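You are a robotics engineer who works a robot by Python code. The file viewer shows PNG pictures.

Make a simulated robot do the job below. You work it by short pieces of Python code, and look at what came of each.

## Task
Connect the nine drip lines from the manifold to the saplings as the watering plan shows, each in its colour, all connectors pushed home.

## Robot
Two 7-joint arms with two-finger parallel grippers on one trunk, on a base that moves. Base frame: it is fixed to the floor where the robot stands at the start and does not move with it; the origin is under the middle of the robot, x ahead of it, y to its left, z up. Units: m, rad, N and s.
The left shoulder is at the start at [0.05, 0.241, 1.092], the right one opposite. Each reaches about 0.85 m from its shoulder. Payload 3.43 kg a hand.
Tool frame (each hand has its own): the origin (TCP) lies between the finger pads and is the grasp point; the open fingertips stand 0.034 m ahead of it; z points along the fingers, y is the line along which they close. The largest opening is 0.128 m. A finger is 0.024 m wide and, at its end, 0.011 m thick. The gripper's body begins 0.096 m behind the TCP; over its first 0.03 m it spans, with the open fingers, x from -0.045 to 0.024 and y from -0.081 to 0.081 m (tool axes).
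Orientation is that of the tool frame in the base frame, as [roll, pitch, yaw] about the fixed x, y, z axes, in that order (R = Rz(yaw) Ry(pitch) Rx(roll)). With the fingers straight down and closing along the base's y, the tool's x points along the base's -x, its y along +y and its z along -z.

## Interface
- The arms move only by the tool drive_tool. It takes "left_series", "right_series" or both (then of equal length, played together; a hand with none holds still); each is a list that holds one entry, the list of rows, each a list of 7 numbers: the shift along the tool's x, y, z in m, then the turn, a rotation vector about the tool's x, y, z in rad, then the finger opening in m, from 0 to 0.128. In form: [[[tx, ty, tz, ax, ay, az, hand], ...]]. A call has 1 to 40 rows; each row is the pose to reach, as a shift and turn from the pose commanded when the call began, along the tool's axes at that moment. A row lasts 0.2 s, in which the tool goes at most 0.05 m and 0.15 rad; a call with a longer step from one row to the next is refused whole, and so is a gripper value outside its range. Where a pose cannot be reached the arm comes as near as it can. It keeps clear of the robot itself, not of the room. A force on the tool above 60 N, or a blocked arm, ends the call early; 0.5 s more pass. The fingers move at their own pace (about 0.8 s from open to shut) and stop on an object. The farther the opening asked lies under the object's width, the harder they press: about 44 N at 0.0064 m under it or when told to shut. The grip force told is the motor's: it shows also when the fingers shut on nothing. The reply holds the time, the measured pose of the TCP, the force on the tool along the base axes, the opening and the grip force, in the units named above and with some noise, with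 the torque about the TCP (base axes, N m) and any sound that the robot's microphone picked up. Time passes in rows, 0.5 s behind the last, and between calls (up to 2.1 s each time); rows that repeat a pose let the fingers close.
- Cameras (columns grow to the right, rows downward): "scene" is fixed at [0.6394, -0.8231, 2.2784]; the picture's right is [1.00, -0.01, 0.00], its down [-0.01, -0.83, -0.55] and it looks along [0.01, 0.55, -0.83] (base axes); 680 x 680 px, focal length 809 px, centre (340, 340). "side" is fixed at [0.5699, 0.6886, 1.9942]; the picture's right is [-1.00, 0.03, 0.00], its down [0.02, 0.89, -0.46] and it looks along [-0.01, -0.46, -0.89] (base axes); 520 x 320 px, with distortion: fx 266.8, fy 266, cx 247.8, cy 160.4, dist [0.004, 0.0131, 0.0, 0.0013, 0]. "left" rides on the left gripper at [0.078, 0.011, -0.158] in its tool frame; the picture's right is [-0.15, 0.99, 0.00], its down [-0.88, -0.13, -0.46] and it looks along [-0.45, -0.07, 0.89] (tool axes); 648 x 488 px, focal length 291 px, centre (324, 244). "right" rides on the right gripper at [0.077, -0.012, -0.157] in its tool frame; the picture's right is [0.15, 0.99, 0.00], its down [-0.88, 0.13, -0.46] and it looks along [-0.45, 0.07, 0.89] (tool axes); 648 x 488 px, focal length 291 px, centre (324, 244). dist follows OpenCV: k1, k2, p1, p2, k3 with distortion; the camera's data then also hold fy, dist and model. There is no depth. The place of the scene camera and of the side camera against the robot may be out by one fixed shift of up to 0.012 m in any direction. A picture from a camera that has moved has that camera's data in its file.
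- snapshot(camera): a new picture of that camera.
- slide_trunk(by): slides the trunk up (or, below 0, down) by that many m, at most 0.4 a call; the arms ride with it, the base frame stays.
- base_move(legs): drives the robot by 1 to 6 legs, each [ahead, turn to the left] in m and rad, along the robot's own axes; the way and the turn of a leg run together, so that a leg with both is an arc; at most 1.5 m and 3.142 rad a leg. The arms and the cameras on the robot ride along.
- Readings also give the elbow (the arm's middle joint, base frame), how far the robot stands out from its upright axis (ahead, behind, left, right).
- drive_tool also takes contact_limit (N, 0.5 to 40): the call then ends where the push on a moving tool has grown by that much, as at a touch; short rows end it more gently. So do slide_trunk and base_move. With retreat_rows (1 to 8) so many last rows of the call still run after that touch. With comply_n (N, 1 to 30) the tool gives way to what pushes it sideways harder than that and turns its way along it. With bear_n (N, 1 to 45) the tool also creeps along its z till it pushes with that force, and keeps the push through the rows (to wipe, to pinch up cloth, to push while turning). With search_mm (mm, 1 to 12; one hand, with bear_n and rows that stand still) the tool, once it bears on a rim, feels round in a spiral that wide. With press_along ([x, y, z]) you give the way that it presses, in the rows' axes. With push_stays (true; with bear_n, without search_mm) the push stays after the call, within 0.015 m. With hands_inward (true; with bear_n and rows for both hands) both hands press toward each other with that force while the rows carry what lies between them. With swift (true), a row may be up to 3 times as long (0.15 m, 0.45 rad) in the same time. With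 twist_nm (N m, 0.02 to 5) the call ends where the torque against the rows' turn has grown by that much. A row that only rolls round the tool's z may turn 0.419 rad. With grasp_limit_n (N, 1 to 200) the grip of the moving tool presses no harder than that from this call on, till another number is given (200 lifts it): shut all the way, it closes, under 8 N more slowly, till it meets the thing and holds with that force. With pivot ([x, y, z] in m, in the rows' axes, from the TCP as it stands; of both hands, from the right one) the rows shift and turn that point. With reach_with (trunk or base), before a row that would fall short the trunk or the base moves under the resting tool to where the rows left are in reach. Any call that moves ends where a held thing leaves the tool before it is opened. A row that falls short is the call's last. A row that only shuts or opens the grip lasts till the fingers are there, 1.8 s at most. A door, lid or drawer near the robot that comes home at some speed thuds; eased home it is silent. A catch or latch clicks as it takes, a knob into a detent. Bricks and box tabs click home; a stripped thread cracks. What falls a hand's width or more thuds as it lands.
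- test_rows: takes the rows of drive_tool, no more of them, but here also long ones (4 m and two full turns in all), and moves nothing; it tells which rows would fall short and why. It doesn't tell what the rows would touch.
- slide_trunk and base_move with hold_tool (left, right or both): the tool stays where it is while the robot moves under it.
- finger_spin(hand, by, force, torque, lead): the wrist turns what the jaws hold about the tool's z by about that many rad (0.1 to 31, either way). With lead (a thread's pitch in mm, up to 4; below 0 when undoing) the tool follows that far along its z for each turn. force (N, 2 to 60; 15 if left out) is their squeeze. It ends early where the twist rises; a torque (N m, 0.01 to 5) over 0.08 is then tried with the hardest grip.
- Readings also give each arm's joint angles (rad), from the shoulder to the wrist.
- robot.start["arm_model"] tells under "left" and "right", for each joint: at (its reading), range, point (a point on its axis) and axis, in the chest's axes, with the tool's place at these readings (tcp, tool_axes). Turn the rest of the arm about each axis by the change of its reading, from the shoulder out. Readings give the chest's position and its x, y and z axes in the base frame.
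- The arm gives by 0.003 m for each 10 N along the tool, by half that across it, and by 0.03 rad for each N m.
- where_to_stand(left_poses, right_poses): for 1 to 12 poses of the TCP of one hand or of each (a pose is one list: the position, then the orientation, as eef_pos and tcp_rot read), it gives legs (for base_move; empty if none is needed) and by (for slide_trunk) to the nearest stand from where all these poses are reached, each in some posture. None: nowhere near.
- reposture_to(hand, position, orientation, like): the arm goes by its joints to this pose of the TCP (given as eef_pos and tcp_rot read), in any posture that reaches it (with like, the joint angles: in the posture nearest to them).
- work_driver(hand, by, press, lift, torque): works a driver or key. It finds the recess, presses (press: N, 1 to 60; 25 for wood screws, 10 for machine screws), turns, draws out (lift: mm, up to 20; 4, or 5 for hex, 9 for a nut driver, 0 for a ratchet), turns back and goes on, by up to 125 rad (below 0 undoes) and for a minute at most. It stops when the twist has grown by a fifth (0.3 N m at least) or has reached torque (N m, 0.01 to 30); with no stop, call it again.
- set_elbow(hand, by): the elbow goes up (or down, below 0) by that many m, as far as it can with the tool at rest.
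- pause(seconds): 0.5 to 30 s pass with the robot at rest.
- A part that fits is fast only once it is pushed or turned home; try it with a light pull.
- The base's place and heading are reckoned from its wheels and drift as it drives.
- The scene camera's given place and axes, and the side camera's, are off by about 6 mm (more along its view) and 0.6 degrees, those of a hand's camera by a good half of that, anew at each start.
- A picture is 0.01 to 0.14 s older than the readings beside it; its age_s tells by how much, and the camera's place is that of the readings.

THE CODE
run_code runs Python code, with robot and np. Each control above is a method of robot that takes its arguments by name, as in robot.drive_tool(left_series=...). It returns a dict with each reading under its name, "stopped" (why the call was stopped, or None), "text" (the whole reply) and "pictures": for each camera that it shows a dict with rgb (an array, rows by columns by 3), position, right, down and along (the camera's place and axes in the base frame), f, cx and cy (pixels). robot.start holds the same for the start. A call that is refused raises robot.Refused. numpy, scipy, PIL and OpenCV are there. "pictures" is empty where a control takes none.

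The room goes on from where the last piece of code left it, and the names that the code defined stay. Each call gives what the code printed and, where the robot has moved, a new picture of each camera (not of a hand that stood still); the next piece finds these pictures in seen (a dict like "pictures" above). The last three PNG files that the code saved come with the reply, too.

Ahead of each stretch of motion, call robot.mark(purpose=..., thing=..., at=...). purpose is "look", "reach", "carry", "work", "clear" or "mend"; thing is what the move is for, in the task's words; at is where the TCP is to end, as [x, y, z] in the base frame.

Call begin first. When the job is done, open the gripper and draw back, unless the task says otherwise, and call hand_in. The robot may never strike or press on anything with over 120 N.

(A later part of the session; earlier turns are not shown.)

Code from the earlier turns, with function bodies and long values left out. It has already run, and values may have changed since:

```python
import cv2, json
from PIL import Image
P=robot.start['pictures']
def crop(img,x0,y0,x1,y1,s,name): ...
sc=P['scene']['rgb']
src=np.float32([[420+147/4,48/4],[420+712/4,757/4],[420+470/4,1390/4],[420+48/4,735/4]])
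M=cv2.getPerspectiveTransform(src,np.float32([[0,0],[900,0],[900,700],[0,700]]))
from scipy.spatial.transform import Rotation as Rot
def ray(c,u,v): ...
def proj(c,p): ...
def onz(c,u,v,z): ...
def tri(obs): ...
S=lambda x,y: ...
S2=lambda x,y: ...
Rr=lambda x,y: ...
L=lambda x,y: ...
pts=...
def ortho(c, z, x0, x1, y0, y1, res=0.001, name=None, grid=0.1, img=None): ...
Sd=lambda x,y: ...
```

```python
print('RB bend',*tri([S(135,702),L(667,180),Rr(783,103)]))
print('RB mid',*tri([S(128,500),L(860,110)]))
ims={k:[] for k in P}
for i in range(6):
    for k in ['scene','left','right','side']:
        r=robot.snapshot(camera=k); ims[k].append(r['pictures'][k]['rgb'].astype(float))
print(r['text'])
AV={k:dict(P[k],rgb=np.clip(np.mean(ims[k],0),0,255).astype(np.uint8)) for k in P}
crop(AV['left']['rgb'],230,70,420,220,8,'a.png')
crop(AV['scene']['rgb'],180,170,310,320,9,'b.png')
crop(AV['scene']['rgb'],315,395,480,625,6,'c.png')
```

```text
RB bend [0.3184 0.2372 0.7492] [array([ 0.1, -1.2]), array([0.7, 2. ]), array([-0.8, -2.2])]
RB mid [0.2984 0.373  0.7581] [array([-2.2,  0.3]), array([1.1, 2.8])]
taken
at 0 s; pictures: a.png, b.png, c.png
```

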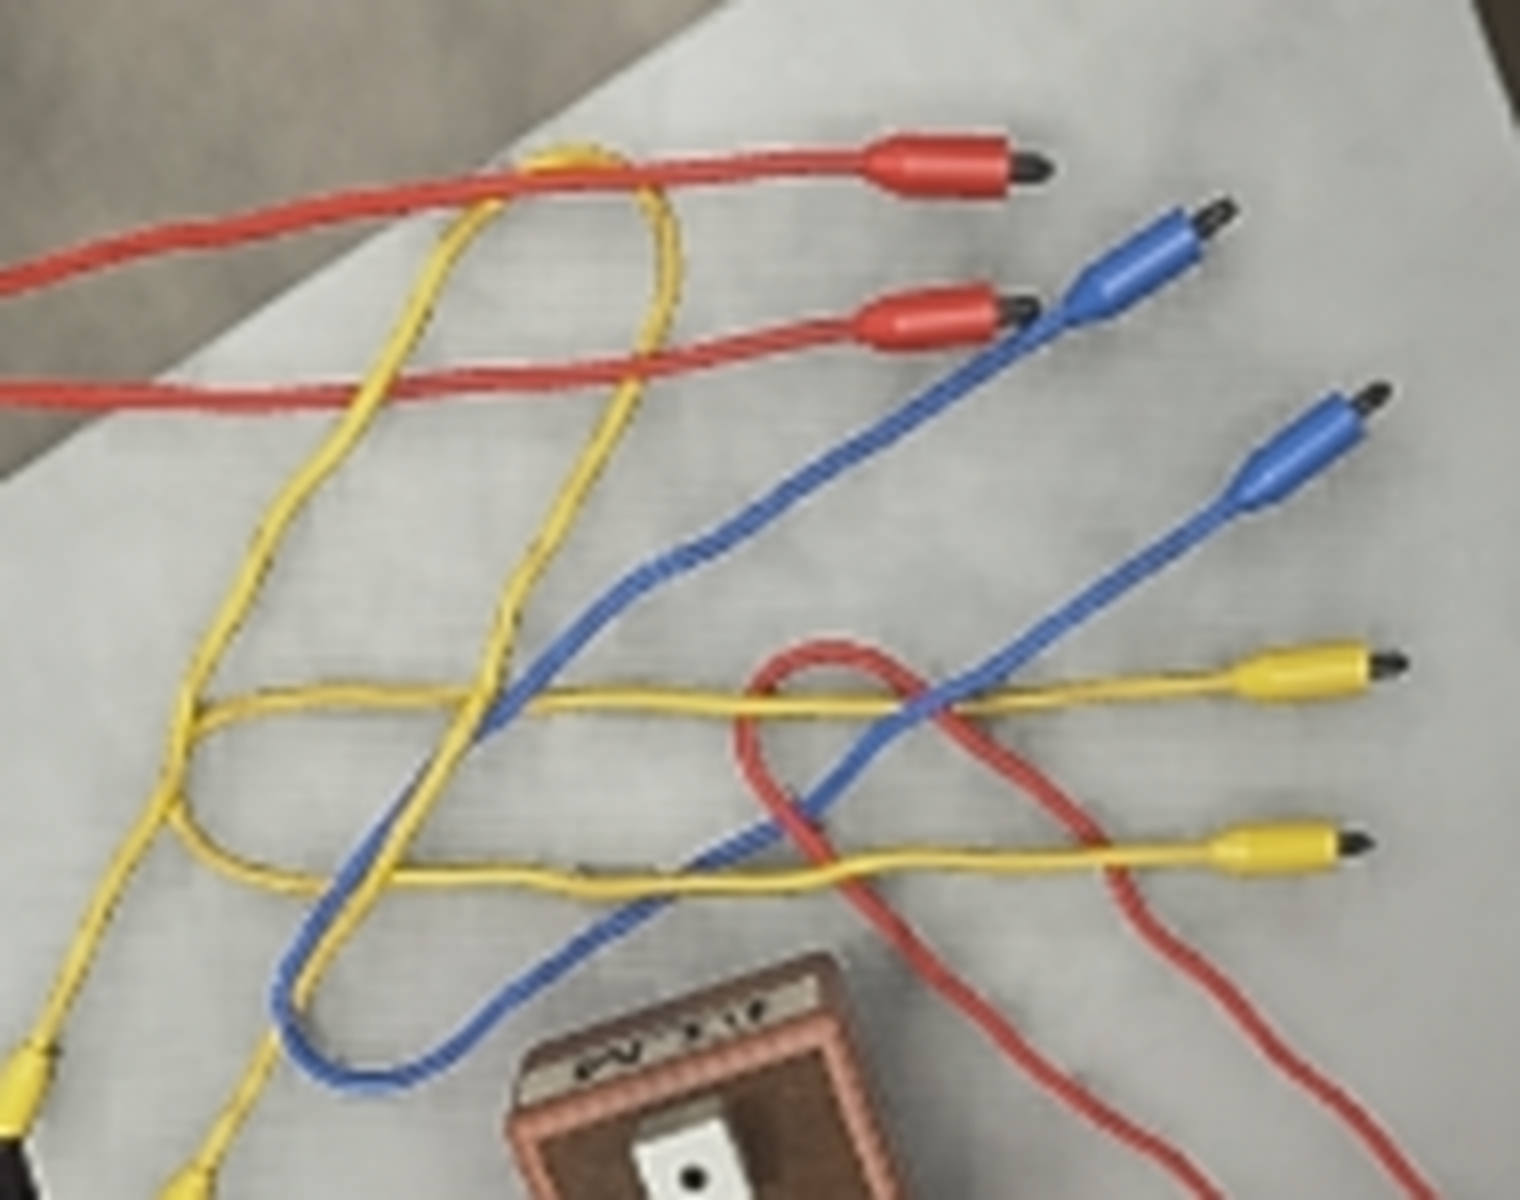

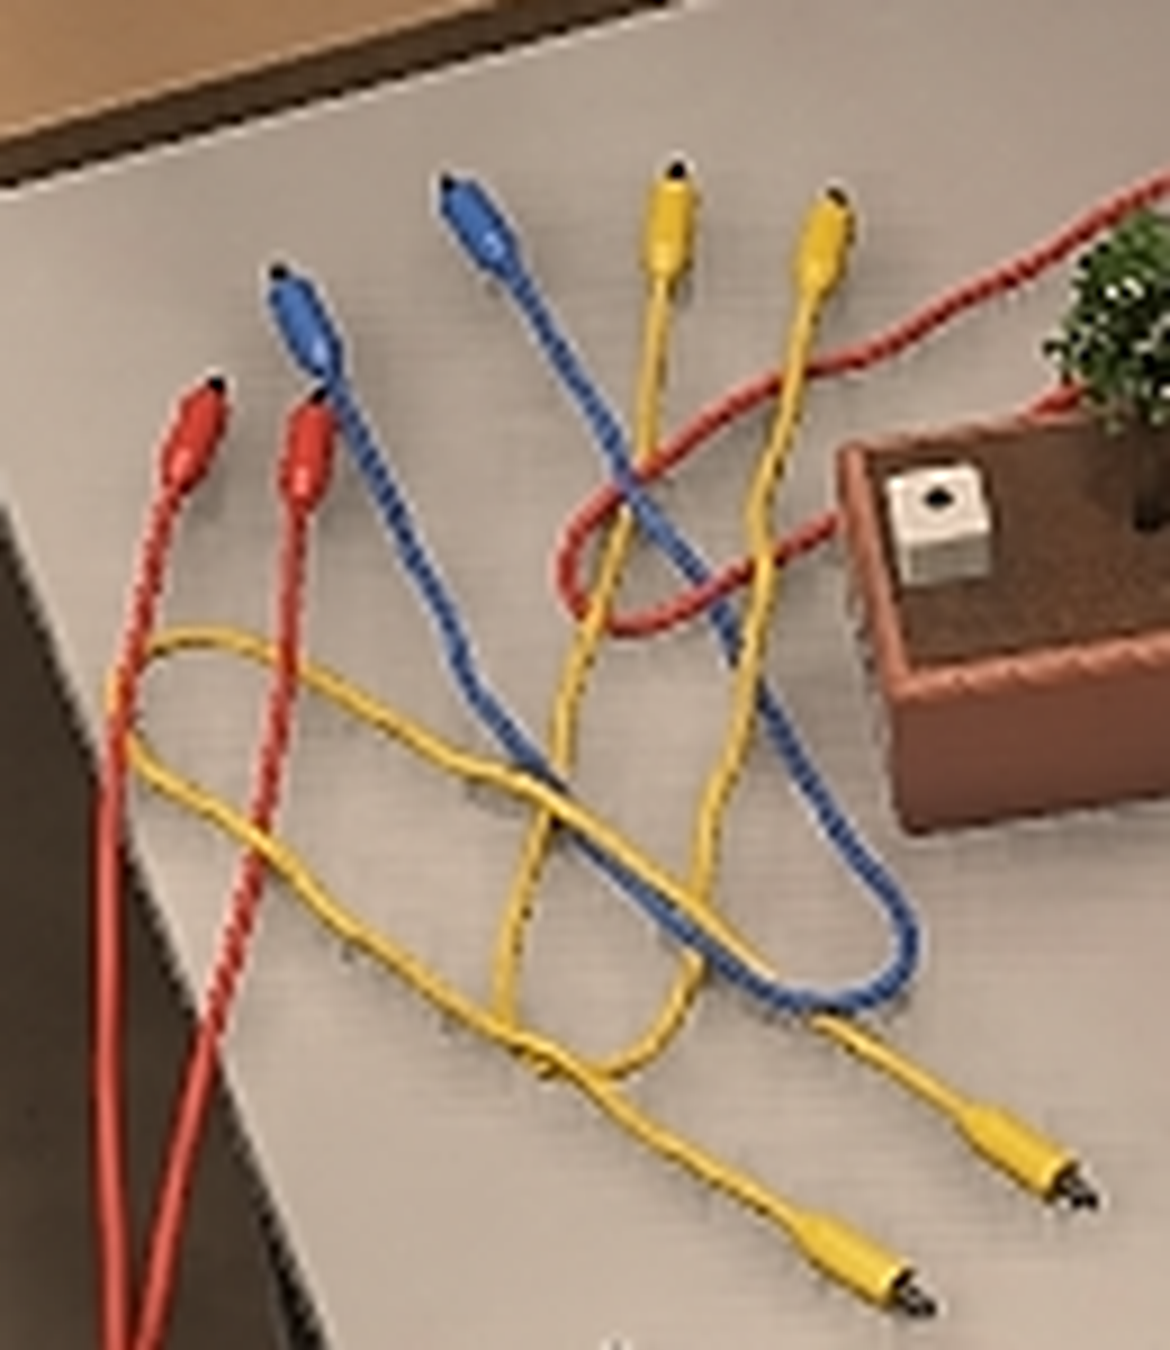

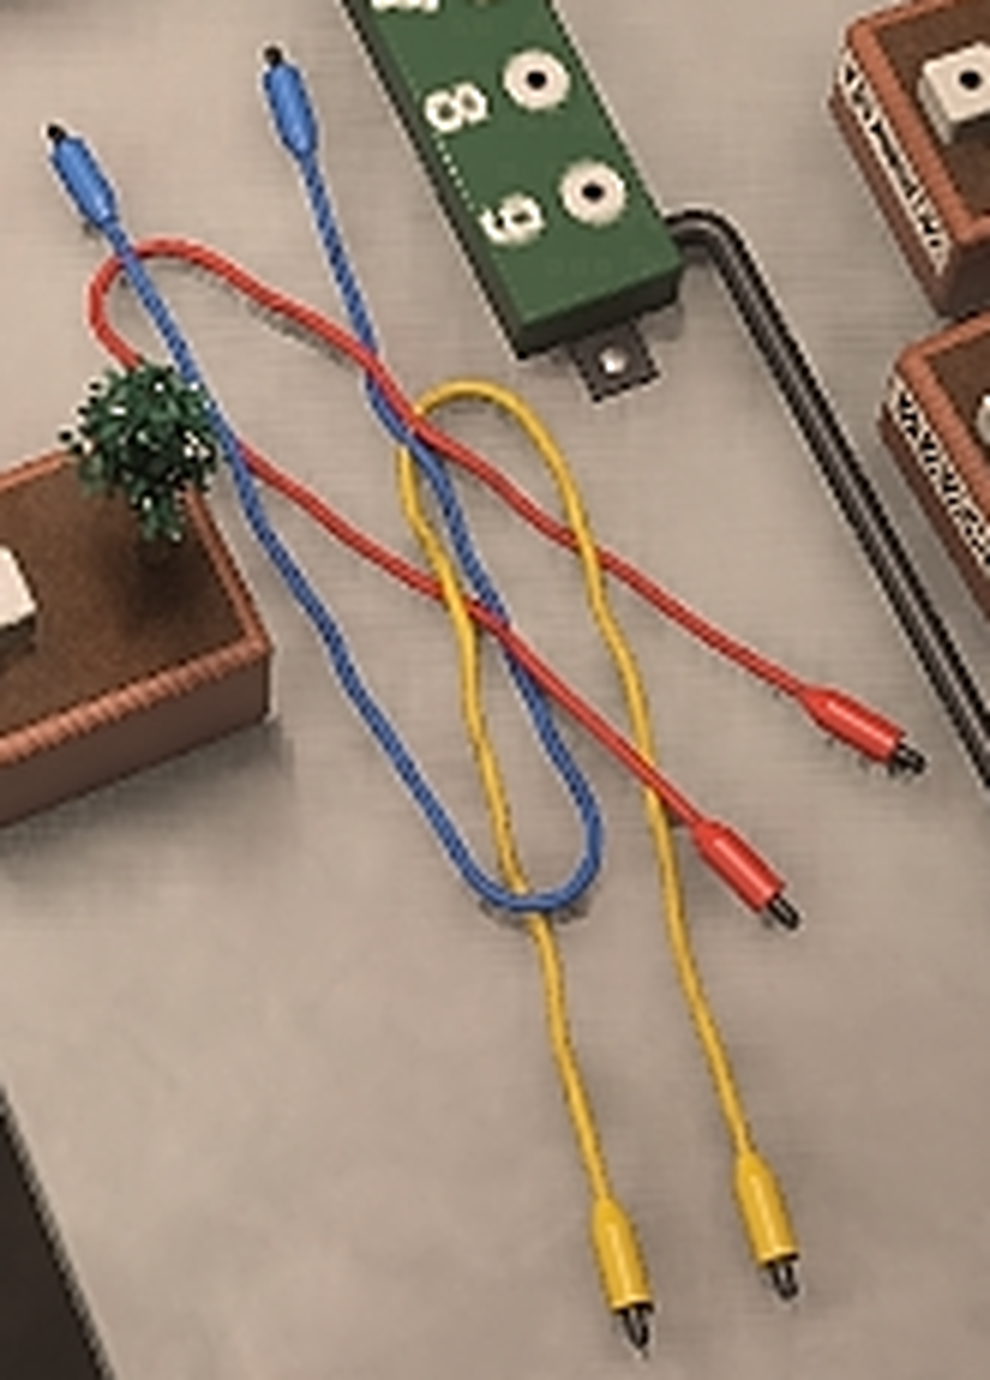

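```python
def rect(img,q,w=420,h=130):
    M=cv2.getPerspectiveTransform(np.float32(q),np.float32([[0,0],[w,0],[w,h],[0,h]]))
    return cv2.warpPerspective(img,M,(w,h),flags=cv2.INTER_CUBIC)
A=AV['scene']['rgb']
def s2(q): return [[280+x/4-0.5,360+y/4-0.5] for x,y in q]
def s1(q): return [[160+x/4-0.5,150+y/4-0.5] for x,y in q]
o=[rect(A,s2([(706,165),(779,305),(768,345),(695,205)])),
rect(A,s2([(740,385),(824,533),(815,570),(728,420)])),
rect(A,s2([(900,630),(1015,783),(1003,820),(885,665)])),
rect(A,s1([(832,530),(890,645),(885,693),(825,578)])),
rect(A,s1([(942,705),(1010,825),(1008,875),(933,750)])),
rect(A,s2([(58,495),(130,650),(130,690),(58,540)]))]
Image.fromarray(np.vstack([np.hstack(o[:3]),np.hstack(o[3:])])).save('a.png')
crop(AV['scene']['rgb'],0,100,260,640,2.4,'b.png')
crop(AV['side']['rgb'],260,0,460,260,5,'c.png')
```

```text
at 0 s; pictures: a.png, b.png, c.png
```

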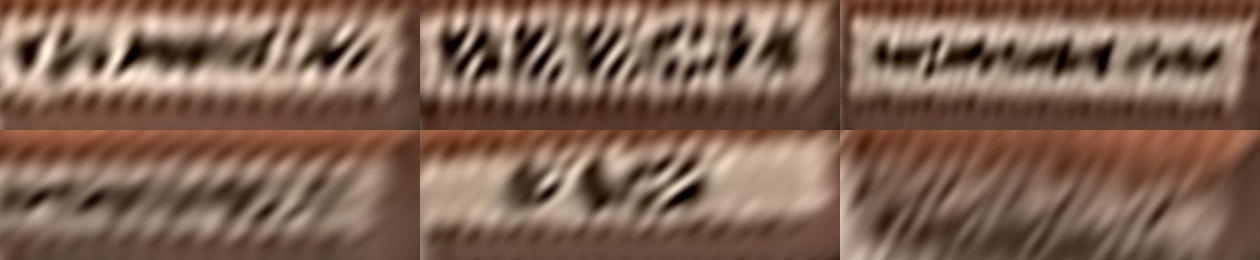

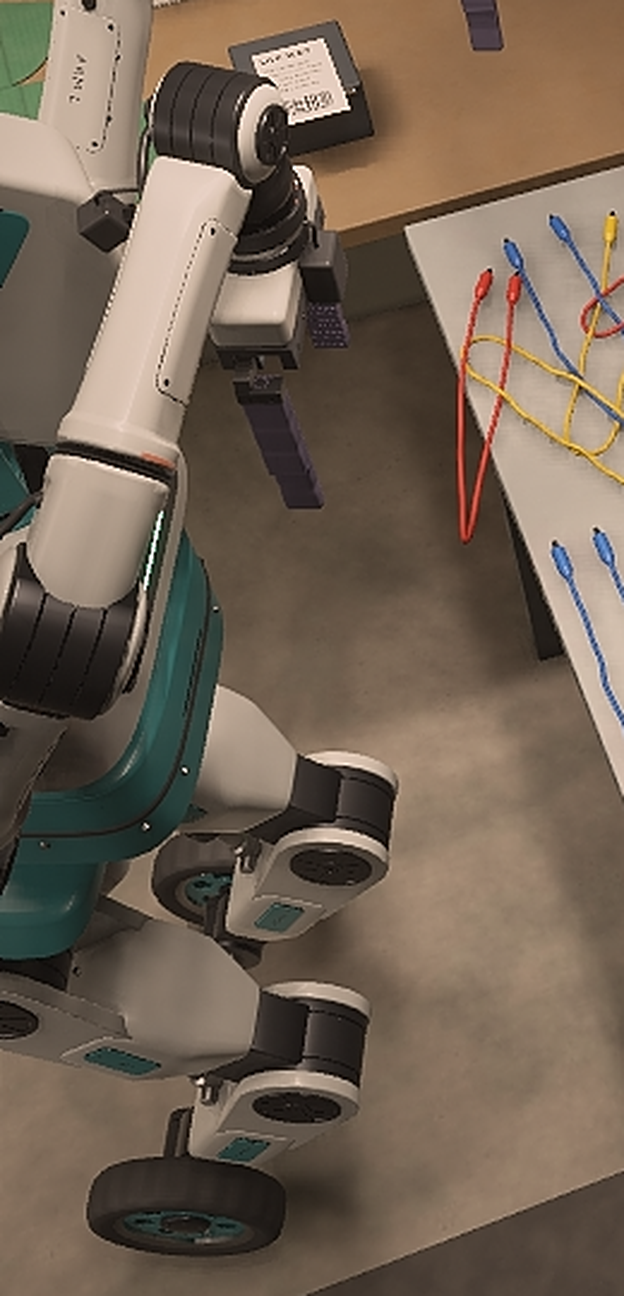

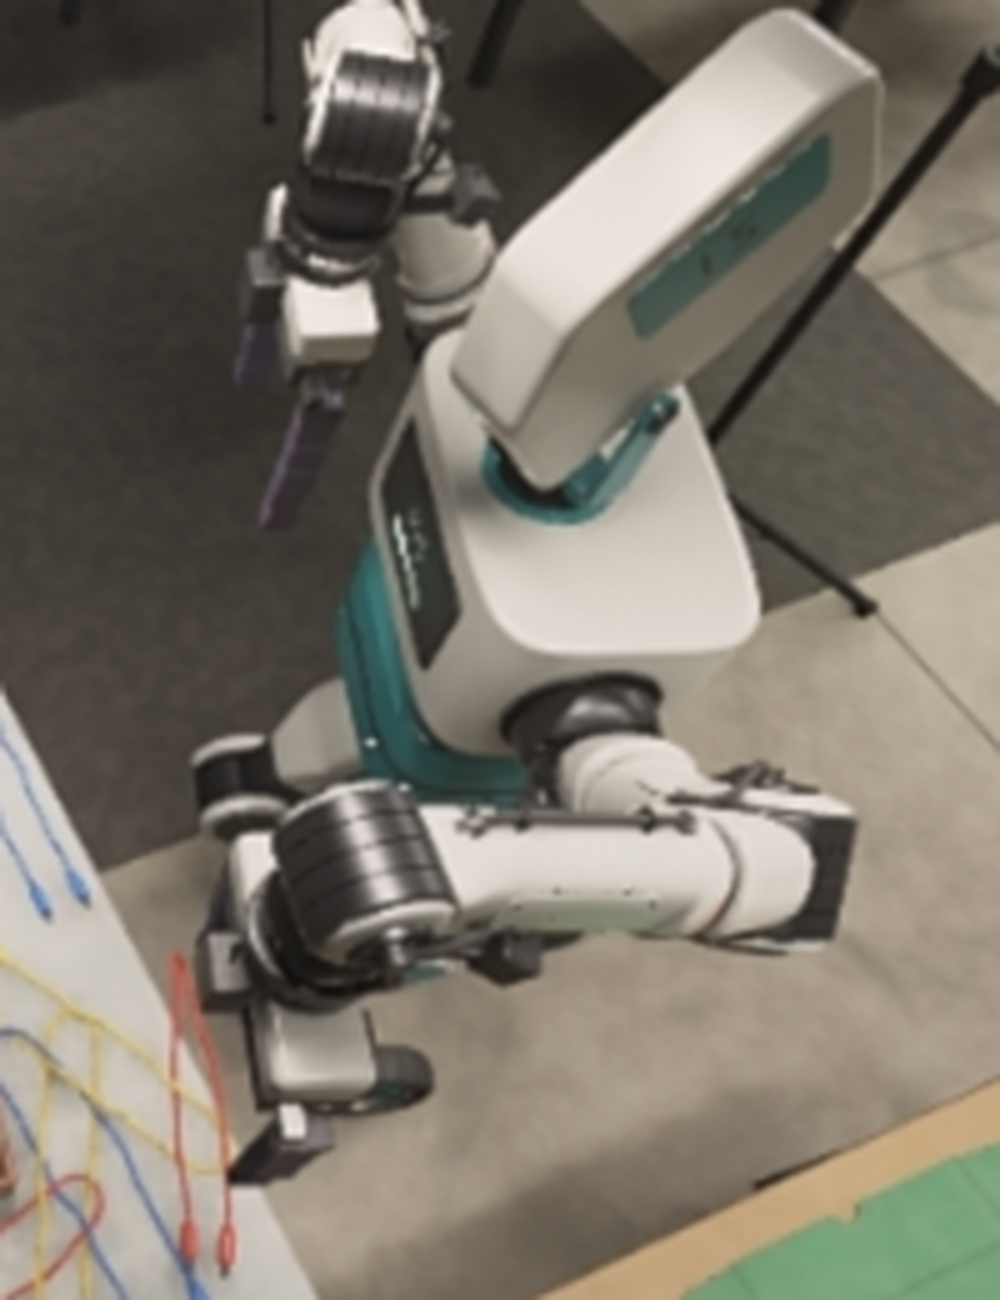

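```python
AM=robot.start['arm_model']
def rodr(a,t):
    K=np.array([[0,-a[2],a[1]],[a[2],0,-a[0]],[-a[1],a[0],0]])
    return np.eye(3)+np.sin(t)*K+(1-np.cos(t))*K@K
KM={}
for h in AM:
    m=AM[h];ax=np.array(m['axis']);ax/=np.linalg.norm(ax,axis=1)[:,None]
    T=np.array(m['tool_axes']).T
    KM[h]=dict(at=np.array(m['at']),rng=np.array(m['range']),pt=np.array(m['point']),ax=ax,tcp=np.array(m['tcp']),R=Rot.from_matrix(T).as_matrix())
def fk(h,q):
    m=KM[h];R=np.eye(3);t=np.zeros(3);pts=[];axs=[]
    for i in range(7):
        pts.append(R@m['pt'][i]+t);axs.append(R@m['ax'][i])
        Ri=rodr(m['ax'][i],q[i]-m['at'][i]);ti=m['pt'][i]-Ri@m['pt'][i]
        t=R@ti+t;R=R@Ri
    return R@m['tcp']+t,R@m['R'],np.array(pts),np.array(axs)
def ik(h,p,R,q0,iters=60,marg=0.03,center=0.0):
    m=KM[h];q=np.array(q0,float);lo=m['rng'][:,0]+marg;hi=m['rng'][:,1]-marg
    for it in range(iters):
        pp,RR,pts,axs=fk(h,q)
        e=np.r_[p-pp,0.3*Rot.from_matrix(R@RR.T).as_rotvec()]
        if np.linalg.norm(e)<2e-4 and (it>8 or not center): break
        J=np.vstack([np.cross(axs,pp-pts).T,0.3*axs.T])
        w=np.ones(7)
        for _ in range(2):
            Jw=J*w;Ji=Jw.T@np.linalg.inv(Jw@Jw.T+1e-4*np.eye(6));dq=w*(Ji@e)
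            blk=((q<=lo+1e-6)&(dq<0))|((q>=hi-1e-6)&(dq>0))
            if not blk.any():break
            w[blk]=0
        if center:
            mid=(lo+hi)/2;g=-((q-mid)/((hi-lo)/2))**5*center
            dq+=w*(g-Ji@(Jw@g))
        n=np.abs(dq).max()
        if n>0.4:dq*=0.4/n
        q=np.clip(q+dq,lo,hi)
    pp,RR,pts,axs=fk(h,q)
    return q,np.linalg.norm(np.r_[p-pp,0.3*Rot.from_matrix(R@RR.T).as_rotvec()])
for h in KM:
    p,R,pts,_=fk(h,KM[h]['at']);print(h,np.linalg.norm(pts[3]-pts[1]),np.linalg.norm(pts[5]-pts[3]),np.linalg.norm(p-pts[5]))
TH=np.arctan2(0.799-0.6651,0.2804+0.0687);print(np.degrees(TH))
U=np.array([np.cos(TH),np.sin(TH),0]);V=np.array([-np.sin(TH),np.cos(TH),0]);Z=np.array([0,0,1.])
def Rgrip(d,side,a):
    # d: connector's tip direction; side: unit vector across d toward which the fingers come from (up at a pick, lean direction at a socket)
    d=d/np.linalg.norm(d);s=side-d*(side@d);s/=np.linalg.norm(s)
    z=d*np.sin(a)-s*np.cos(a);x=d*np.cos(a)+s*np.sin(a)
    return np.stack([x,np.cross(z,x),z],1)
def uv(p): return np.array([p@U,p@V,p[2]])
SOCK={f'm{i+1}':np.array([0.6651,0.2804,0.817])+i/8*np.array([0.1339,-0.3491,0]) for i in range(9)}
SOCK.update(elm=np.array([0.5267,0.4344,0.866]),ginkgo=np.array([0.5669,0.0697,0.867]),maple=np.array([0.7258,0.3776,0.866]),privet=np.array([0.7491,0.2503,0.866]),fig=np.array([0.8076,0.1325,0.867]),r1=np.array([0.921,-0.0547,0.867]),r2=np.array([0.9277,-0.174,0.867]),r3=np.array([0.9944,-0.2986,0.867]),fr=np.array([0.5946,-0.2317,0.868]))
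for k,p in SOCK.items():print(k,uv(p))
def op(x,y): return np.array([1.25-y/1000,0.85-x/1000,0.792])
CON={'BL1':(op(646,841),op(683,830)),'BL2':(op(630,803),op(667,791)),'RB1':(op(302,930),op(342,937)),'RB2':(op(308,901),op(349,902)),
'BA1':(op(261,914),op(300,902)),'BA2':(op(228,868),op(264,852)),'YA1':(op(223,806),op(265,807)),'YA2':(op(234,761),op(272,765)),'RA1':(op(172,591),op(196,622)),'RA2':(op(205,568),op(230,600)),
'YB1':(op(585,686),op(557,717)),'YB2':(op(618,726),op(594,757)),'BC1':(op(846,557),op(887,549)),'BC2':(op(875,634),op(914,620)),'RC1':(op(1111,358),op(1088,390)),'RC2':(op(1161,402),op(1129,428)),'YC1':(op(1276,414),op(1232,421)),'YC2':(op(1291,460),op(1249,465))}
for k,(t,b) in CON.items():
    d=t-b;print(k,uv(t),round(np.degrees(np.arctan2(d@V,d@U))),np.linalg.norm(d).round(3))
```

```text
left 0.31068263549802716 0.30057155554044035 0.23600180084058678
right 0.3106598461339991 0.30064909778677207 0.23600008474574752
20.98470184231484
m1 [0.7214 0.0236 0.817 ]
m2 [ 0.7214 -0.0231  0.817 ]
m3 [ 0.7214 -0.0699  0.817 ]
m4 [ 0.7214 -0.1166  0.817 ]
m5 [ 0.7214 -0.1633  0.817 ]
m6 [ 0.7214 -0.2101  0.817 ]
m7 [ 0.7214 -0.2568  0.817 ]
m8 [ 0.7214 -0.3035  0.817 ]
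m9 [ 0.7214 -0.3503  0.817 ]
elm [0.6473 0.217  0.866 ]
ginkgo [ 0.5543 -0.1379  0.867 ]
maple [0.8129 0.0926 0.866 ]
privet [ 0.7891 -0.0346  0.866 ]
fig [ 0.8015 -0.1655  0.867 ]
r1 [ 0.8403 -0.3809  0.867 ]
r2 [ 0.8039 -0.4947  0.867 ]
r3 [ 0.8215 -0.6349  0.867 ]
fr [ 0.4722 -0.4293  0.868 ]
BL1 [0.4549 0.044  0.792 ] 86 0.039
BL2 [0.4961 0.0453 0.792 ] 87 0.039
RB1 [0.495  0.3971 0.792 ] 59 0.041
RB2 [0.52   0.3811 0.792 ] 68 0.041
BA1 [0.5246 0.4296 0.792 ] 86 0.041
BA2 [0.5794 0.4439 0.792 ] 93 0.039
YA1 [0.6391 0.4264 0.792 ] 68 0.042
YA2 [0.6772 0.4    0.792 ] 63 0.038
RA1 [0.8581 0.397  0.792 ] 17 0.039
RA2 [0.8678 0.358  0.792 ] 17 0.041
YB1 [0.6215 0.0454 0.792 ] -63 0.042
YB2 [0.5723 0.029  0.792 ] -59 0.039
BC1 [ 0.6485 -0.2444  0.792 ] 80 0.042
BC2 [ 0.5662 -0.2439  0.792 ] 89 0.041
RC1 [ 0.7394 -0.5631  0.792 ] -57 0.039
RC2 [ 0.6804 -0.5941  0.792 ] -72 0.041
YC1 [ 0.628  -0.6971  0.792 ] -102 0.045
YC2 [ 0.5797 -0.6947  0.792 ] -104 0.042
at 0 s; pictures: none, as the robot has not moved
```

```python
RIM={'elm':[S(452,280),S(613,257),S(643,367),S(478,392)],'maple':[S(762,376),S(893,292),S(988,372),S(862,460)],
'privet':[S(826,522),S(985,478),S(1052,592),S(888,642)],'fig':[S(937,697),S(1105,640),S(1180,758),S(1010,822)],'ginkgo':[S(495,798),S(668,750),S(728,875),S(548,930)],
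'r1':[S2(702,157),S2(878,97),S2(958,232),S2(778,303)],'r2':[S2(735,378),S2(918,305),S2(1008,452),S2(825,533)],'r3':[S2(895,625),S2(1068,523),S2(1187,675),S2(1017,784)],'fr':[S2(57,490),S2(240,420),S2(322,572),S2(130,648)]}
print('rim z',tri([S(495,798),Rr(530,435)]),tri([S(452,280),L(1074,437),Rr(1093,455)]),tri([S(478,392),L(938,481)]))
POT={}
TR={'elm':S(591,312),'maple':S(912,350),'privet':S(985,543),'fig':S(1105,712),'ginkgo':S(659,822),'r1':S2(882,182),'r2':S2(925,392),'r3':S2(1098,625),'fr':S2(243,512)}
TOP={'elm':S(592,180),'maple':S(920,182),'privet':S(995,408),'fig':S(1125,568),'ginkgo':S(655,670),'r1':S2(900,60),'r2':S2(958,250),'r3':S2(1130,498),'fr':S2(235,385)}
for k,q in RIM.items():
    c=np.array([onz(*p,0.852) for p in q]);ce=c.mean(0);e=(c[1]-c[0]+c[2]-c[3])/2;e2=(c[0]-c[3]+c[1]-c[2])/2
    t=onz(*TR[k],0.848);o,d=ray(*TOP[k]);s=((t-o)[:2]@d[:2])/(d[:2]@d[:2]);top=o+s*d
    POT[k]=dict(c=ce,yaw=np.arctan2(e[1],e[0]),tree=t,top=top[2])
    print(k,uv(ce),np.degrees(POT[k]['yaw']-TH).round(),np.linalg.norm(e).round(3),np.linalg.norm(e2).round(3),'tree',uv(t),top[2].round(3))
def drawpts(c,pts,col=(0,255,0),box=None,s=4,name='a.png',r=3):
    im=c['rgb'];x0,y0,x1,y1=box or (0,0,im.shape[1],im.shape[0])
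    o=np.array(Image.fromarray(im).crop((x0,y0,x1,y1)).resize((int((x1-x0)*s),int((y1-y0)*s)),Image.LANCZOS))
    for p in pts:
        u,v=proj(c,p);cv2.circle(o,(int((u+.5-x0)*s),int((v+.5-y0)*s)),r,col,-1)
    if name:Image.fromarray(o).save(name)
    return o
def pose(r,h): return np.array(r[h+'_eef_pos']),Rot.from_euler('xyz',r[h+'_tcp_rot']).as_matrix()
pp=[]
for h in ['left','right']:
    p,R=pose(robot.start,h)
    loc=[(x,y,z) for x in(-.012,.012) for y in (-.064,.064) for z in (.034,)]+[(x,y,z) for x in(-.045,.024) for y in (-.081,.081) for z in (-.096,-.126)]+[(0.078,0,-.157),(0,0,-.236),(-.075,0,-.17)]
    pp+=[p+R@np.array(l) for l in loc]
drawpts(AV['scene'],pp,box=(40,0,260,330),s=4)
drawpts(AV['side'],pp,box=(280,0,420,260),s=5,name='b.png');
```

```text
rim z (array([0.5343, 0.1057, 0.844 ]), [array([ 0.4, -0.6]), array([-0.5, -0.6])]) (array([0.4982, 0.4771, 0.8364]), [array([-0.1, -0.7]), array([0.1, 1.1]), array([-0.5, -1.2])]) (array([0.5144, 0.3866, 0.8372]), [array([-0.8,  0.5]), array([0.5, 0.9])])
elm [0.6718 0.1993 0.852 ] -11.0 0.096 0.087 tree [0.6999 0.2012 0.848 ] 0.958
maple [0.8344 0.0929 0.852 ] 19.0 0.099 0.082 tree [0.8623 0.1051 0.848 ] 0.986
privet [ 0.8137 -0.0407  0.852 ] -2.0 0.096 0.087 tree [ 0.8436 -0.0384  0.848 ] 0.964
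fig [ 0.8271 -0.1684  0.852 ] 1.0 0.1 0.085 tree [ 0.8564 -0.1658  0.848 ] 0.975
ginkgo [ 0.5814 -0.144   0.852 ] -3.0 0.097 0.085 tree [ 0.6094 -0.1423  0.848 ] 0.986
r1 [ 0.8648 -0.3837  0.852 ] 0.0 0.1 0.086 tree [ 0.8949 -0.3847  0.848 ] 0.961
r2 [ 0.8282 -0.4979  0.852 ] 2.0 0.101 0.086 tree [ 0.8596 -0.495   0.848 ] 0.987
r3 [ 0.8456 -0.6313  0.852 ] 9.0 0.1 0.087 tree [ 0.8774 -0.6293  0.848 ] 0.974
fr [ 0.5018 -0.4312  0.852 ] 1.0 0.095 0.086 tree [ 0.5303 -0.4303  0.848 ] 0.987
at 0 s; pictures: a.png, b.png
```

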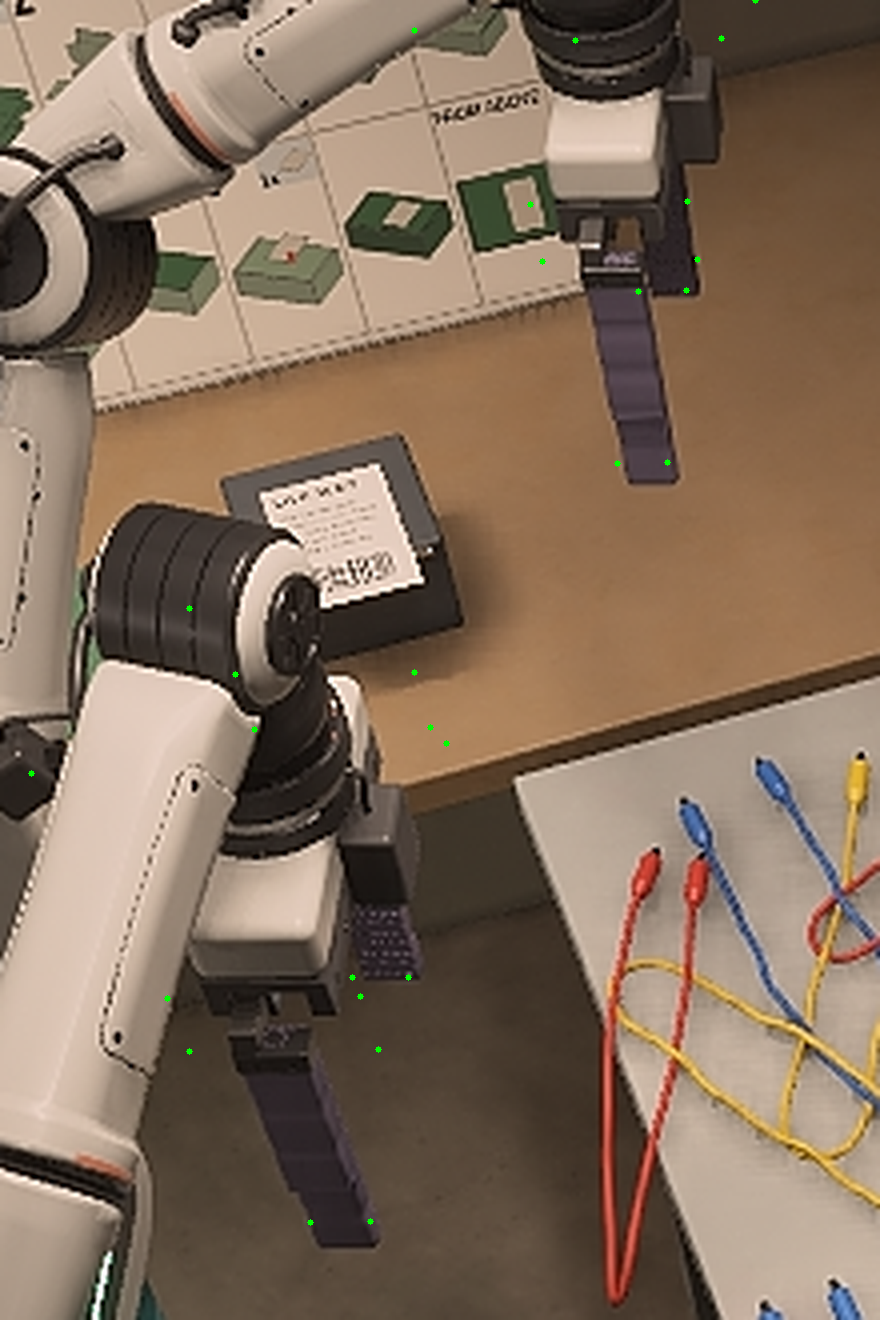

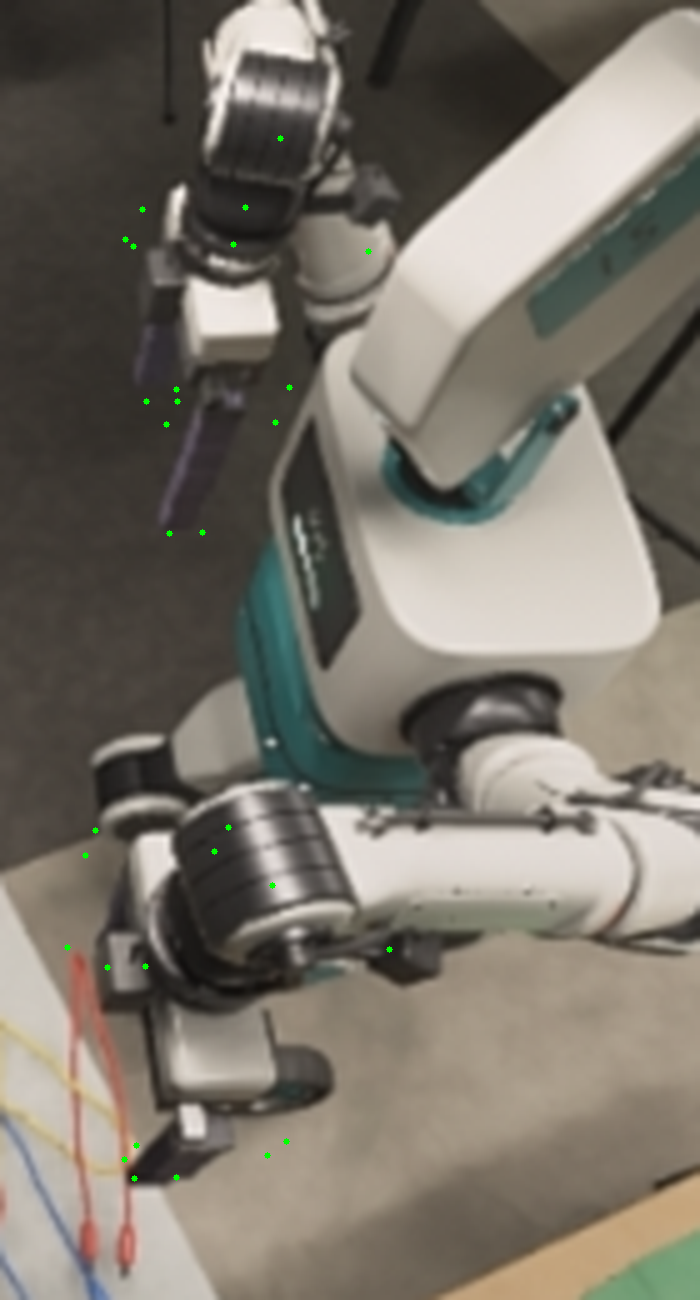

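```python
ZT=0.785
def handpts(w=0.03):
    L=[]
    for sy in(-1,1):
        for z in np.linspace(0.031,-0.09,9):
            for x in(-.009,.009):
                th=0.011+0.008*(0.034-z)/0.13
                L.append((x,sy*(w/2+0.003),z,.003));L.append((x,sy*(w/2+th-0.003),z,.003))
    for z in(-.103,-.125,-.15):
        for y in np.linspace(-.076,.076,9):
            for x in(-.02,.02):L.append((x,y,z,.008))
        for y in(-.025,0,.025):L.append((-.04,y,z,.008))
    for z in(-.18,-.21,-.236):L.append((0,0,z,.045))
    L.append((.085,0,-.168,.025));L.append((.055,0,-.19,.012))
    return np.array(L)
def sdbox(p,c,hs,yaw):
    q=(p-c)@Rot.from_euler('z',yaw).as_matrix();d=np.abs(q)-hs
    return np.linalg.norm(np.maximum(d,0),axis=1)+np.minimum(d.max(1),0)
def sdcap(p,a,b,r):
    ab=b-a;t=np.clip((p-a)@ab/(ab@ab),0,1);return np.linalg.norm(p-a-t[:,None]*ab,axis=1)-r
PLUG={}
WALLU=0.93
BOTTLE=np.array([1.092,-0.392,0])
def obst(p,skip=()):
    D={'table':p[:,2]-ZT,'wall':WALLU-p@U}
    for k,o in POT.items():
        c=o['c'].copy();c[2]=ZT+0.029
        D['pot_'+k]=sdbox(p,c,np.array([.05,.044,.029]),o['yaw'])
        s=SOCK[k].copy();s[2]-=0.015;D['cube_'+k]=sdbox(p,s,np.array([.012,.012,.015]),o['yaw'])
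        t=o['tree'];D['tree_'+k]=np.minimum(sdcap(p,t,t+Z*0.08,.006),sdcap(p,np.r_[t[:2],o['top']-0.055],np.r_[t[:2],o['top']-0.02],.028))
    c=SOCK['m5']-U*0.012;c[2]=(ZT+SOCK['m5'][2])/2;D['manifold']=sdbox(p,c,np.array([.031,.222,(SOCK['m5'][2]-ZT)/2]),TH)
    D['bottle']=sdcap(p,BOTTLE+Z*0.8,BOTTLE+Z*1.06,.048)
    for k in PLUG: D['plug_'+k]=sdcap(p,SOCK[k],SOCK[k]+Z*0.06,.007)
    return {k:v for k,v in D.items() if k not in skip}
def clear(p,R,w=0.03,skip=(),zmax=1):
    H=handpts(w);H=H[H[:,2]<zmax];W=p+H[:,:3]@R.T
    D={k:(v-H[:,3]).min() for k,v in obst(W,skip).items()};k=min(D,key=D.get);return D[k],k
GP=np.array([-0.007,0,0.031])
def dirv(deg): return np.cos(np.radians(deg))*U+np.sin(np.radians(deg))*V
def reach(h,p,R,st,q0=None):
    u0,v0,hd,cz=st;Rc=Rot.from_euler('z',hd).as_matrix();c=u0*U+v0*V+cz*Z
    best=None
    for j7 in(0,2,-2):
        q=KM[h]['at'].copy() if q0 is None else q0.copy();q[6]=j7
        q,e=ik(h,Rc.T@(p-c),Rc.T@R,q,center=0.1)
        if e<2e-3: return q
    return None
for a in (45,60):
  print('a',a)
  for k,s in SOCK.items():
    row=[]
    for ld in range(60,301,30):
        R=Rgrip(-Z,dirv(ld),np.radians(a));p=s+Z*0.02-R@GP
        c,n=clear(p,R,0.025,zmax=-0.01);row.append('%4d'%(c*1000))
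    print('%7s'%k,*row)
for k,(t,b) in CON.items():
    d=(t-b)/np.linalg.norm(t-b);row=[]
    for a in (30,40,45,50,55,60):
        R=Rgrip(d,Z,np.radians(a));p=t-d*0.028-R@GP;c,n=clear(p,R,0.03,zmax=-0.05);row.append('%4d %-10s'%(c*1000,n))
    print(k,*row)
```

```text
a 45
     m1  -27  -19  -15   31   37   -1  -28    4  -34
     m2   -7  -24   25   37    8  -23  -32    0  -11
     m3  -21   15   37   13  -25  -46  -27    2  -28
     m4  -26   10   25  -33  -23  -26  -25   32  -17
     m5  -13   10  -20  -29  -25  -33   21   33    6
     m6  -32    4  -25  -45  -22    8   37   37   17
     m7  -31    1  -30  -27    3   21   35   37   15
     m8   -9    2  -28   -4   31  -19   27   37  -10
     m9  -19   33  -16   36    8  -20   16   26  -10
    elm    3   23   41   47   47   39   21    1  -17
 ginkgo   -1   17   35   47   48   46   30   11   -7
  maple  -30    2    8    9    4   47   -7  -10  -30
 privet   -8  -20   10   47   17  -47   16  -15   -9
    fig  -18  -12    3    6  -26   12   31   12  -18
     r1  -57  -33   32   47   48   24  -11  -35  -57
     r2  -21   -9   33   47   40   47   29  -13  -21
     r3  -38  -20   -6   45   47   38  -19  -52  -70
     fr   -1   17   35   47   48   47   34   15   -3
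a 60
     m1   -5  -19   23   33   48   32  -28   13  -16
     m2    4    3   45   48    8    0  -10    2   -8
     m3  -21   18   43    7  -24  -18  -20    2    8
     m4   -3   11    4  -29  -23  -26  -21   10  -17
     m5   -4   13  -18  -29  -25  -31    0   38    6
     m6  -16    1  -21  -19  -22    3   44   47   32
     m7    5    2   -6   -3    3   38   48   48   38
     m8   -3   25  -29   29   48   -1   48   48    7
     m9    1   48    4   48   27  -15   36   34   -3
    elm    0   15   31   43   42   29   14   -1  -17
 ginkgo   -5    9   25   40   46   36   21    4  -10
  maple  -19   -3   12   27   28   39   11   11  -13
 privet   -5    8   25   39   45    2   20    4   -9
    fig   -7    6   15   36    0   37   22    6   -8
     r1  -41    5   24   39   45   19  -13   -3  -41
     r2   -6    7   24   38   47   38   23    7   -7
     r3  -22    4    1   36   46   17  -20  -47  -66
     fr   -4   10   26   41   49   40   25    9   -5
BL1   58 pot_ginkgo   38 pot_ginkgo   29 pot_ginkgo   20 pot_ginkgo   12 pot_ginkgo    6 pot_ginkgo
BL2   33 tree_ginkgo   19 tree_ginkgo   17 tree_ginkgo   11 cube_ginkgo   -1 cube_ginkgo   -9 cube_ginkgo
RB1   81 table        72 table        66 table        59 table        48 table        37 table     
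RB2   81 table        72 table        66 table        59 table        48 table        37 table     
BA1   81 table        67 pot_elm      58 pot_elm      50 pot_elm      42 pot_elm      36 pot_elm   
BA2   79 pot_elm      56 pot_elm      43 pot_elm      30 pot_elm      20 pot_elm      10 pot_elm   
YA1   50 tree_elm     36 tree_elm     32 tree_elm     21 cube_elm      9 cube_elm     -2 cube_elm  
YA2   14 tree_elm      0 tree_elm     -1 tree_elm      0 tree_elm     -5 pot_elm     -13 cube_elm  
RA1   66 tree_elm     48 tree_elm     42 tree_elm     37 tree_elm     36 tree_elm     32 pot_elm   
RA2   44 tree_elm     21 tree_elm     12 tree_elm      4 tree_elm      1 tree_elm      6 tree_elm  
YB1   28 tree_elm     18 cube_elm      7 cube_elm      0 cube_elm      2 cube_elm     -2 pot_elm   
YB2   59 pot_elm      52 pot_elm      51 pot_elm      50 pot_elm      48 table        37 table     
BC1   37 tree_fr      14 tree_fr       8 tree_fr       8 tree_fr       7 tree_fr       0 pot_fr    
BC2   -6 tree_fr     -36 tree_fr     -40 tree_fr     -41 tree_fr     -37 tree_fr     -25 tree_fr   
RC1   56 pot_r2       38 tree_fr      31 tree_fr      28 tree_fr      28 tree_fr      24 manifold  
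RC2   38 tree_fr      15 tree_fr       9 tree_fr      10 tree_fr      10 tree_fr       2 pot_fr    
YC1   80 pot_r3       67 pot_r3       62 pot_r3       54 pot_r2       44 pot_r2       37 pot_r2    
YC2   81 table        54 tree_fr      45 tree_fr      40 tree_fr      39 tree_fr      24 pot_fr
at 0 s; pictures: none, as the robot has not moved
```

```python
def armclear(h,q,c,Rc):
    p,R,pts,_=fk(h,q)
    el,wr=pts[3],pts[5]
    A=np.array([el+(wr-el)*t for t in np.linspace(0,1,6)])
    H=handpts(0.04);W=p+H[:,:3]@R.T
    tor=min((sdbox(A,np.array([0,0,-0.15]),np.array([.16,.17,.3]),0)-0.05).min(),(sdbox(W,np.array([0,0,-0.15]),np.array([.16,.17,.3]),0)-H[:,3]).min())
    env=min(v.min() for v in obst(c+A@Rc.T).values())-0.05
    return min(tor,env)
rng=np.random.default_rng(0)
def reach(h,p,R,st,tries=5):
    u0,v0,hd,cz=st;Rc=Rot.from_euler('z',hd).as_matrix();c=u0*U+v0*V+cz*Z
    pc=Rc.T@(p-c);Rr_=Rc.T@R
    if np.linalg.norm(pc-0.236*Rr_[:,2]-KM[h]['pt'][1])>0.60: return None
    for i in range(tries):
        q=np.array([1.2,0.9,0.0,1.2,0,1.0,0.]) if i==0 else rng.uniform(KM[h]['rng'][:,0],KM[h]['rng'][:,1])*0.7
        q,e=ik(h,pc,Rr_,q,center=0.1,iters=40)
        if e<2e-3 and armclear(h,q,c,Rc)>0.015: return q
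    return None
LEAN={'m1':170,'m2':140,'m3':120,'m4':90,'m4b':270,'m5':90,'m5b':270,'m6':85,'m6b':255,'m7':250,'m8':255,'m9':255,'elm':165,'ginkgo':180,'maple':180,'privet':165,'fig':150,'figb':215,'r1':170,'r2':180,'r3':170,'fr':180}
a=np.radians(52)
for st in [(0.12,-0.05,TH,1.15),(0.2,-0.05,TH,1.15),(0.15,-0.165,TH,1.15),(0.21,-0.165,TH,1.12)]:
    out=[]
    for k,ld in LEAN.items():
        s=SOCK[k.rstrip('b')];R=Rgrip(-Z,dirv(ld),a);p=s+Z*0.05-R@GP
        out.append(k+':'+''.join(h[0] for h in KM if reach(h,p,R,st) is not None))
    for k,(t,b) in CON.items():
        d=(t-b)/np.linalg.norm(t-b);R=Rgrip(d,Z,a);p=t-d*0.028-R@GP
        out.append(k+':'+''.join(h[0] for h in KM if reach(h,p,R,st) is not None))
    print(st,' '.join(out))
```

```text
(0.12, -0.05, np.float64(0.3662521396977139), 1.15) m1:lr m2:lr m3:l m4:l m4b:r m5:l m5b:r m6: m6b:r m7:r m8:r m9: elm:l ginkgo:l maple:l privet:lr fig:lr figb:r r1:r r2:r r3:r fr: BL1:r BL2:r RB1:l RB2:l BA1:l BA2:l YA1: YA2:l RA1:l RA2:l YB1:l YB2:l BC1: BC2: RC1: RC2:r YC1:r YC2:
(0.2, -0.05, np.float64(0.3662521396977139), 1.15) m1:lr m2:lr m3:lr m4:lr m4b:r m5:lr m5b:r m6:l m6b:r m7:r m8:r m9:r elm:l ginkgo: maple:lr privet:lr fig:lr figb:r r1:r r2:r r3:r fr: BL1: BL2:r RB1: RB2:l BA1:l BA2:l YA1: YA2:l RA1:l RA2:l YB1:l YB2:l BC1: BC2: RC1: RC2:r YC1:r YC2:
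(0.15, -0.165, np.float64(0.3662521396977139), 1.15) m1:l m2:l m3: m4:l m4b: m5:l m5b:r m6: m6b:r m7:r m8: m9:r elm:l ginkgo:l maple:l privet:l fig:lr figb:lr r1:r r2:r r3:r fr: BL1:lr BL2:lr RB1:l RB2:l BA1:l BA2:l YA1:l YA2:l RA1:l RA2:l YB1:l YB2:l BC1: BC2: RC1: RC2: YC1: YC2:r
(0.21, -0.165, np.float64(0.3662521396977139), 1.12) m1:l m2:l m3:l m4:l m4b:lr m5:l m5b:r m6:l m6b:r m7:r m8:r m9:r elm:l ginkgo: maple:l privet:lr fig:l figb:l r1:r r2:r r3:r fr: BL1: BL2:r RB1: RB2:l BA1:l BA2:l YA1:l YA2:l RA1:l RA2:l YB1:l YB2:l BC1: BC2: RC1: RC2: YC1: YC2:r
at 0 s; pictures: none, as the robot has not moved
```

```python
LOG=[]
def keep(r):
    global CUR
    CUR=r;LOG.append(r);return r
def brief(r,h=None):
    for hh in ([h] if h else ['left','right']):
        print(hh,'p',np.array(r[hh+'_eef_pos']),'F',r[hh+'_contact_force'],'w',r[hh+'_gripper_width'],'gf',r[hh+'_finger_force'],'q',r[hh+'_joint angles'])
    print('stopped:',r['stopped'],'| t',r['time_s'],'| base',r['robot x, y, heading'],r['chest position'])
robot.mark(purpose='reach',thing='the drip lines on the table',at=[0.44,0.13,1.259])
r=keep(robot.base_move(legs=[[0.10,0.0],[0.06,0.366]]))
print(r['text'])
```

```text
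time_s: 2.5
left_eef_pos: [0.3527, 0.5854, 1.2494]
left_tcp_rot: [-3.141, 0.004, -2.78]
left_contact_force: [-0.5, -0.7, 0.3]
left_ft_torque: [-0.02, 0.02, 0.0]
left_gripper_width: 0.1281
left_finger_force: 0.0
left_joint angles: [-0.23, 2.56, 0.255, 0.913, 2.45, -2.011, -0.187]
left_elbow: [0.1326, 0.4329, 1.3448]
right_eef_pos: [0.4376, 0.1277, 1.2588]
right_tcp_rot: [-3.141, -0.002, -2.782]
right_contact_force: [-0.3, 0.1, 0.4]
right_ft_torque: [0.0, -0.01, -0.01]
right_gripper_width: 0.128
right_finger_force: 0.1
right_joint angles: [2.569, 0.059, -1.557, 1.108, -0.641, 2.009, -1.861]
right_elbow: [0.4466, -0.1375, 1.3528]
trunk travel left (down, up): [-0.264, 0.137]
robot x, y, heading: [0.1572, 0.0055, 0.365]
stands out: [0.431, 0.28, 0.55, 0.3]
chest position: [0.1567, 0.01, 1.093]
chest axes: [[0.9357, 0.3528, -0.0001], [-0.3528, 0.9357, -0.0002], [0.0, 0.0002, 1.0]]
at 3 s; pictures: scene, right, left, side
```

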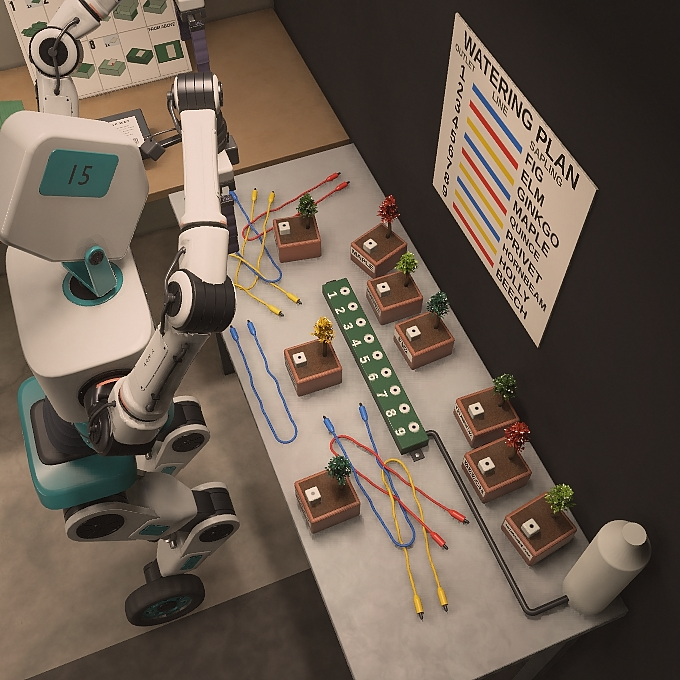

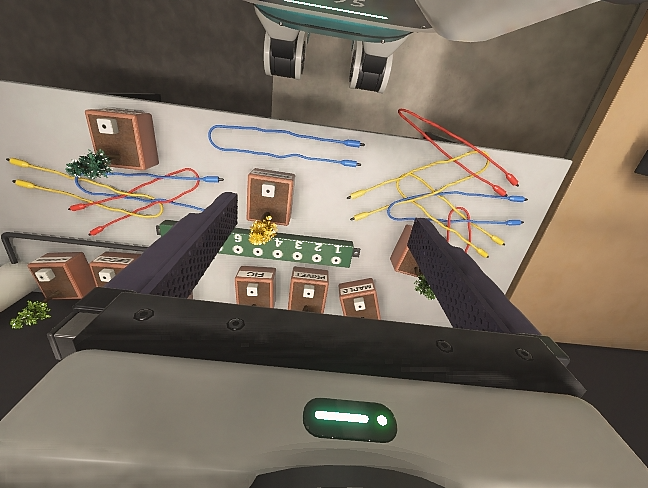

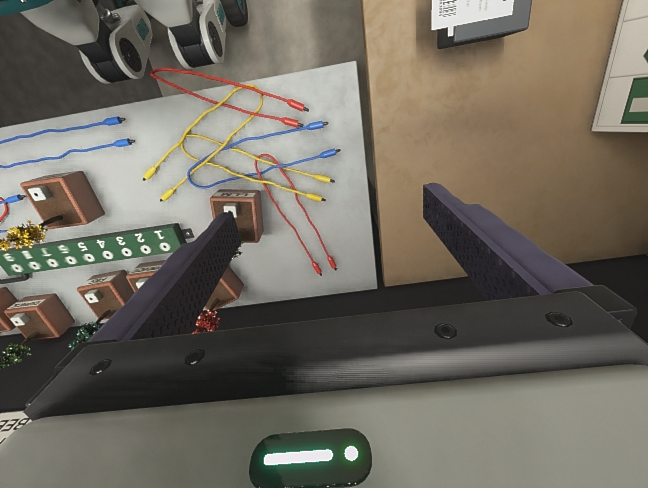

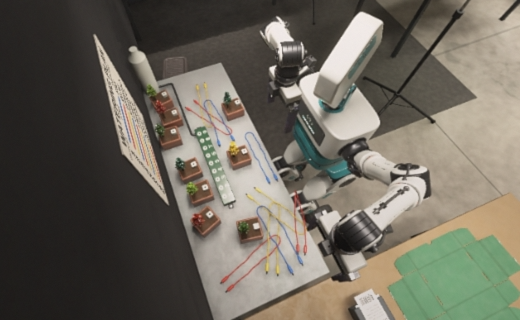

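```python
def avg(cam,n=5):
    L=[robot.snapshot(camera=cam) for i in range(n)]
    cs=[r['pictures'][cam] for r in L];c=dict(cs[0])
    c['rgb']=np.clip(np.mean([x['rgb'].astype(float) for x in cs],0)+.5,0,255).astype(np.uint8)
    for k in('position','right','down','along'):c[k]=np.mean([x[k] for x in cs],0)
    c['pstd']=np.std([x['position'] for x in cs],0);c['astd']=np.std([x['along'] for x in cs],0);c['name']=cam
    return c
R1=avg('right');L1=avg('left');print(R1['pstd'],R1['astd'],R1['position'],seen['right']['position'])
r=robot.snapshot(camera='right');print(r.keys())
def cropr(img,x0,y0,x1,y1,s,name):
    Image.fromarray(img).crop((x0,y0,x1,y1)).resize((int((x1-x0)*s),int((y1-y0)*s)),Image.LANCZOS).rotate(180).save(name)
cropr(R1['rgb'],10,90,180,310,6,'a.png');cropr(R1['rgb'],220,150,400,320,6,'b.png');cropr(L1['rgb'],0,160,280,360,4,'c.png')
```

```text
[0. 0. 0.] [0. 0. 0.] [0.3702 0.0886 1.4173] [0.3702 0.0886 1.4173]
dict_keys(['stopped', 'text', 'taken', 'pictures'])
at 3 s; pictures: a.png, b.png, c.png
```

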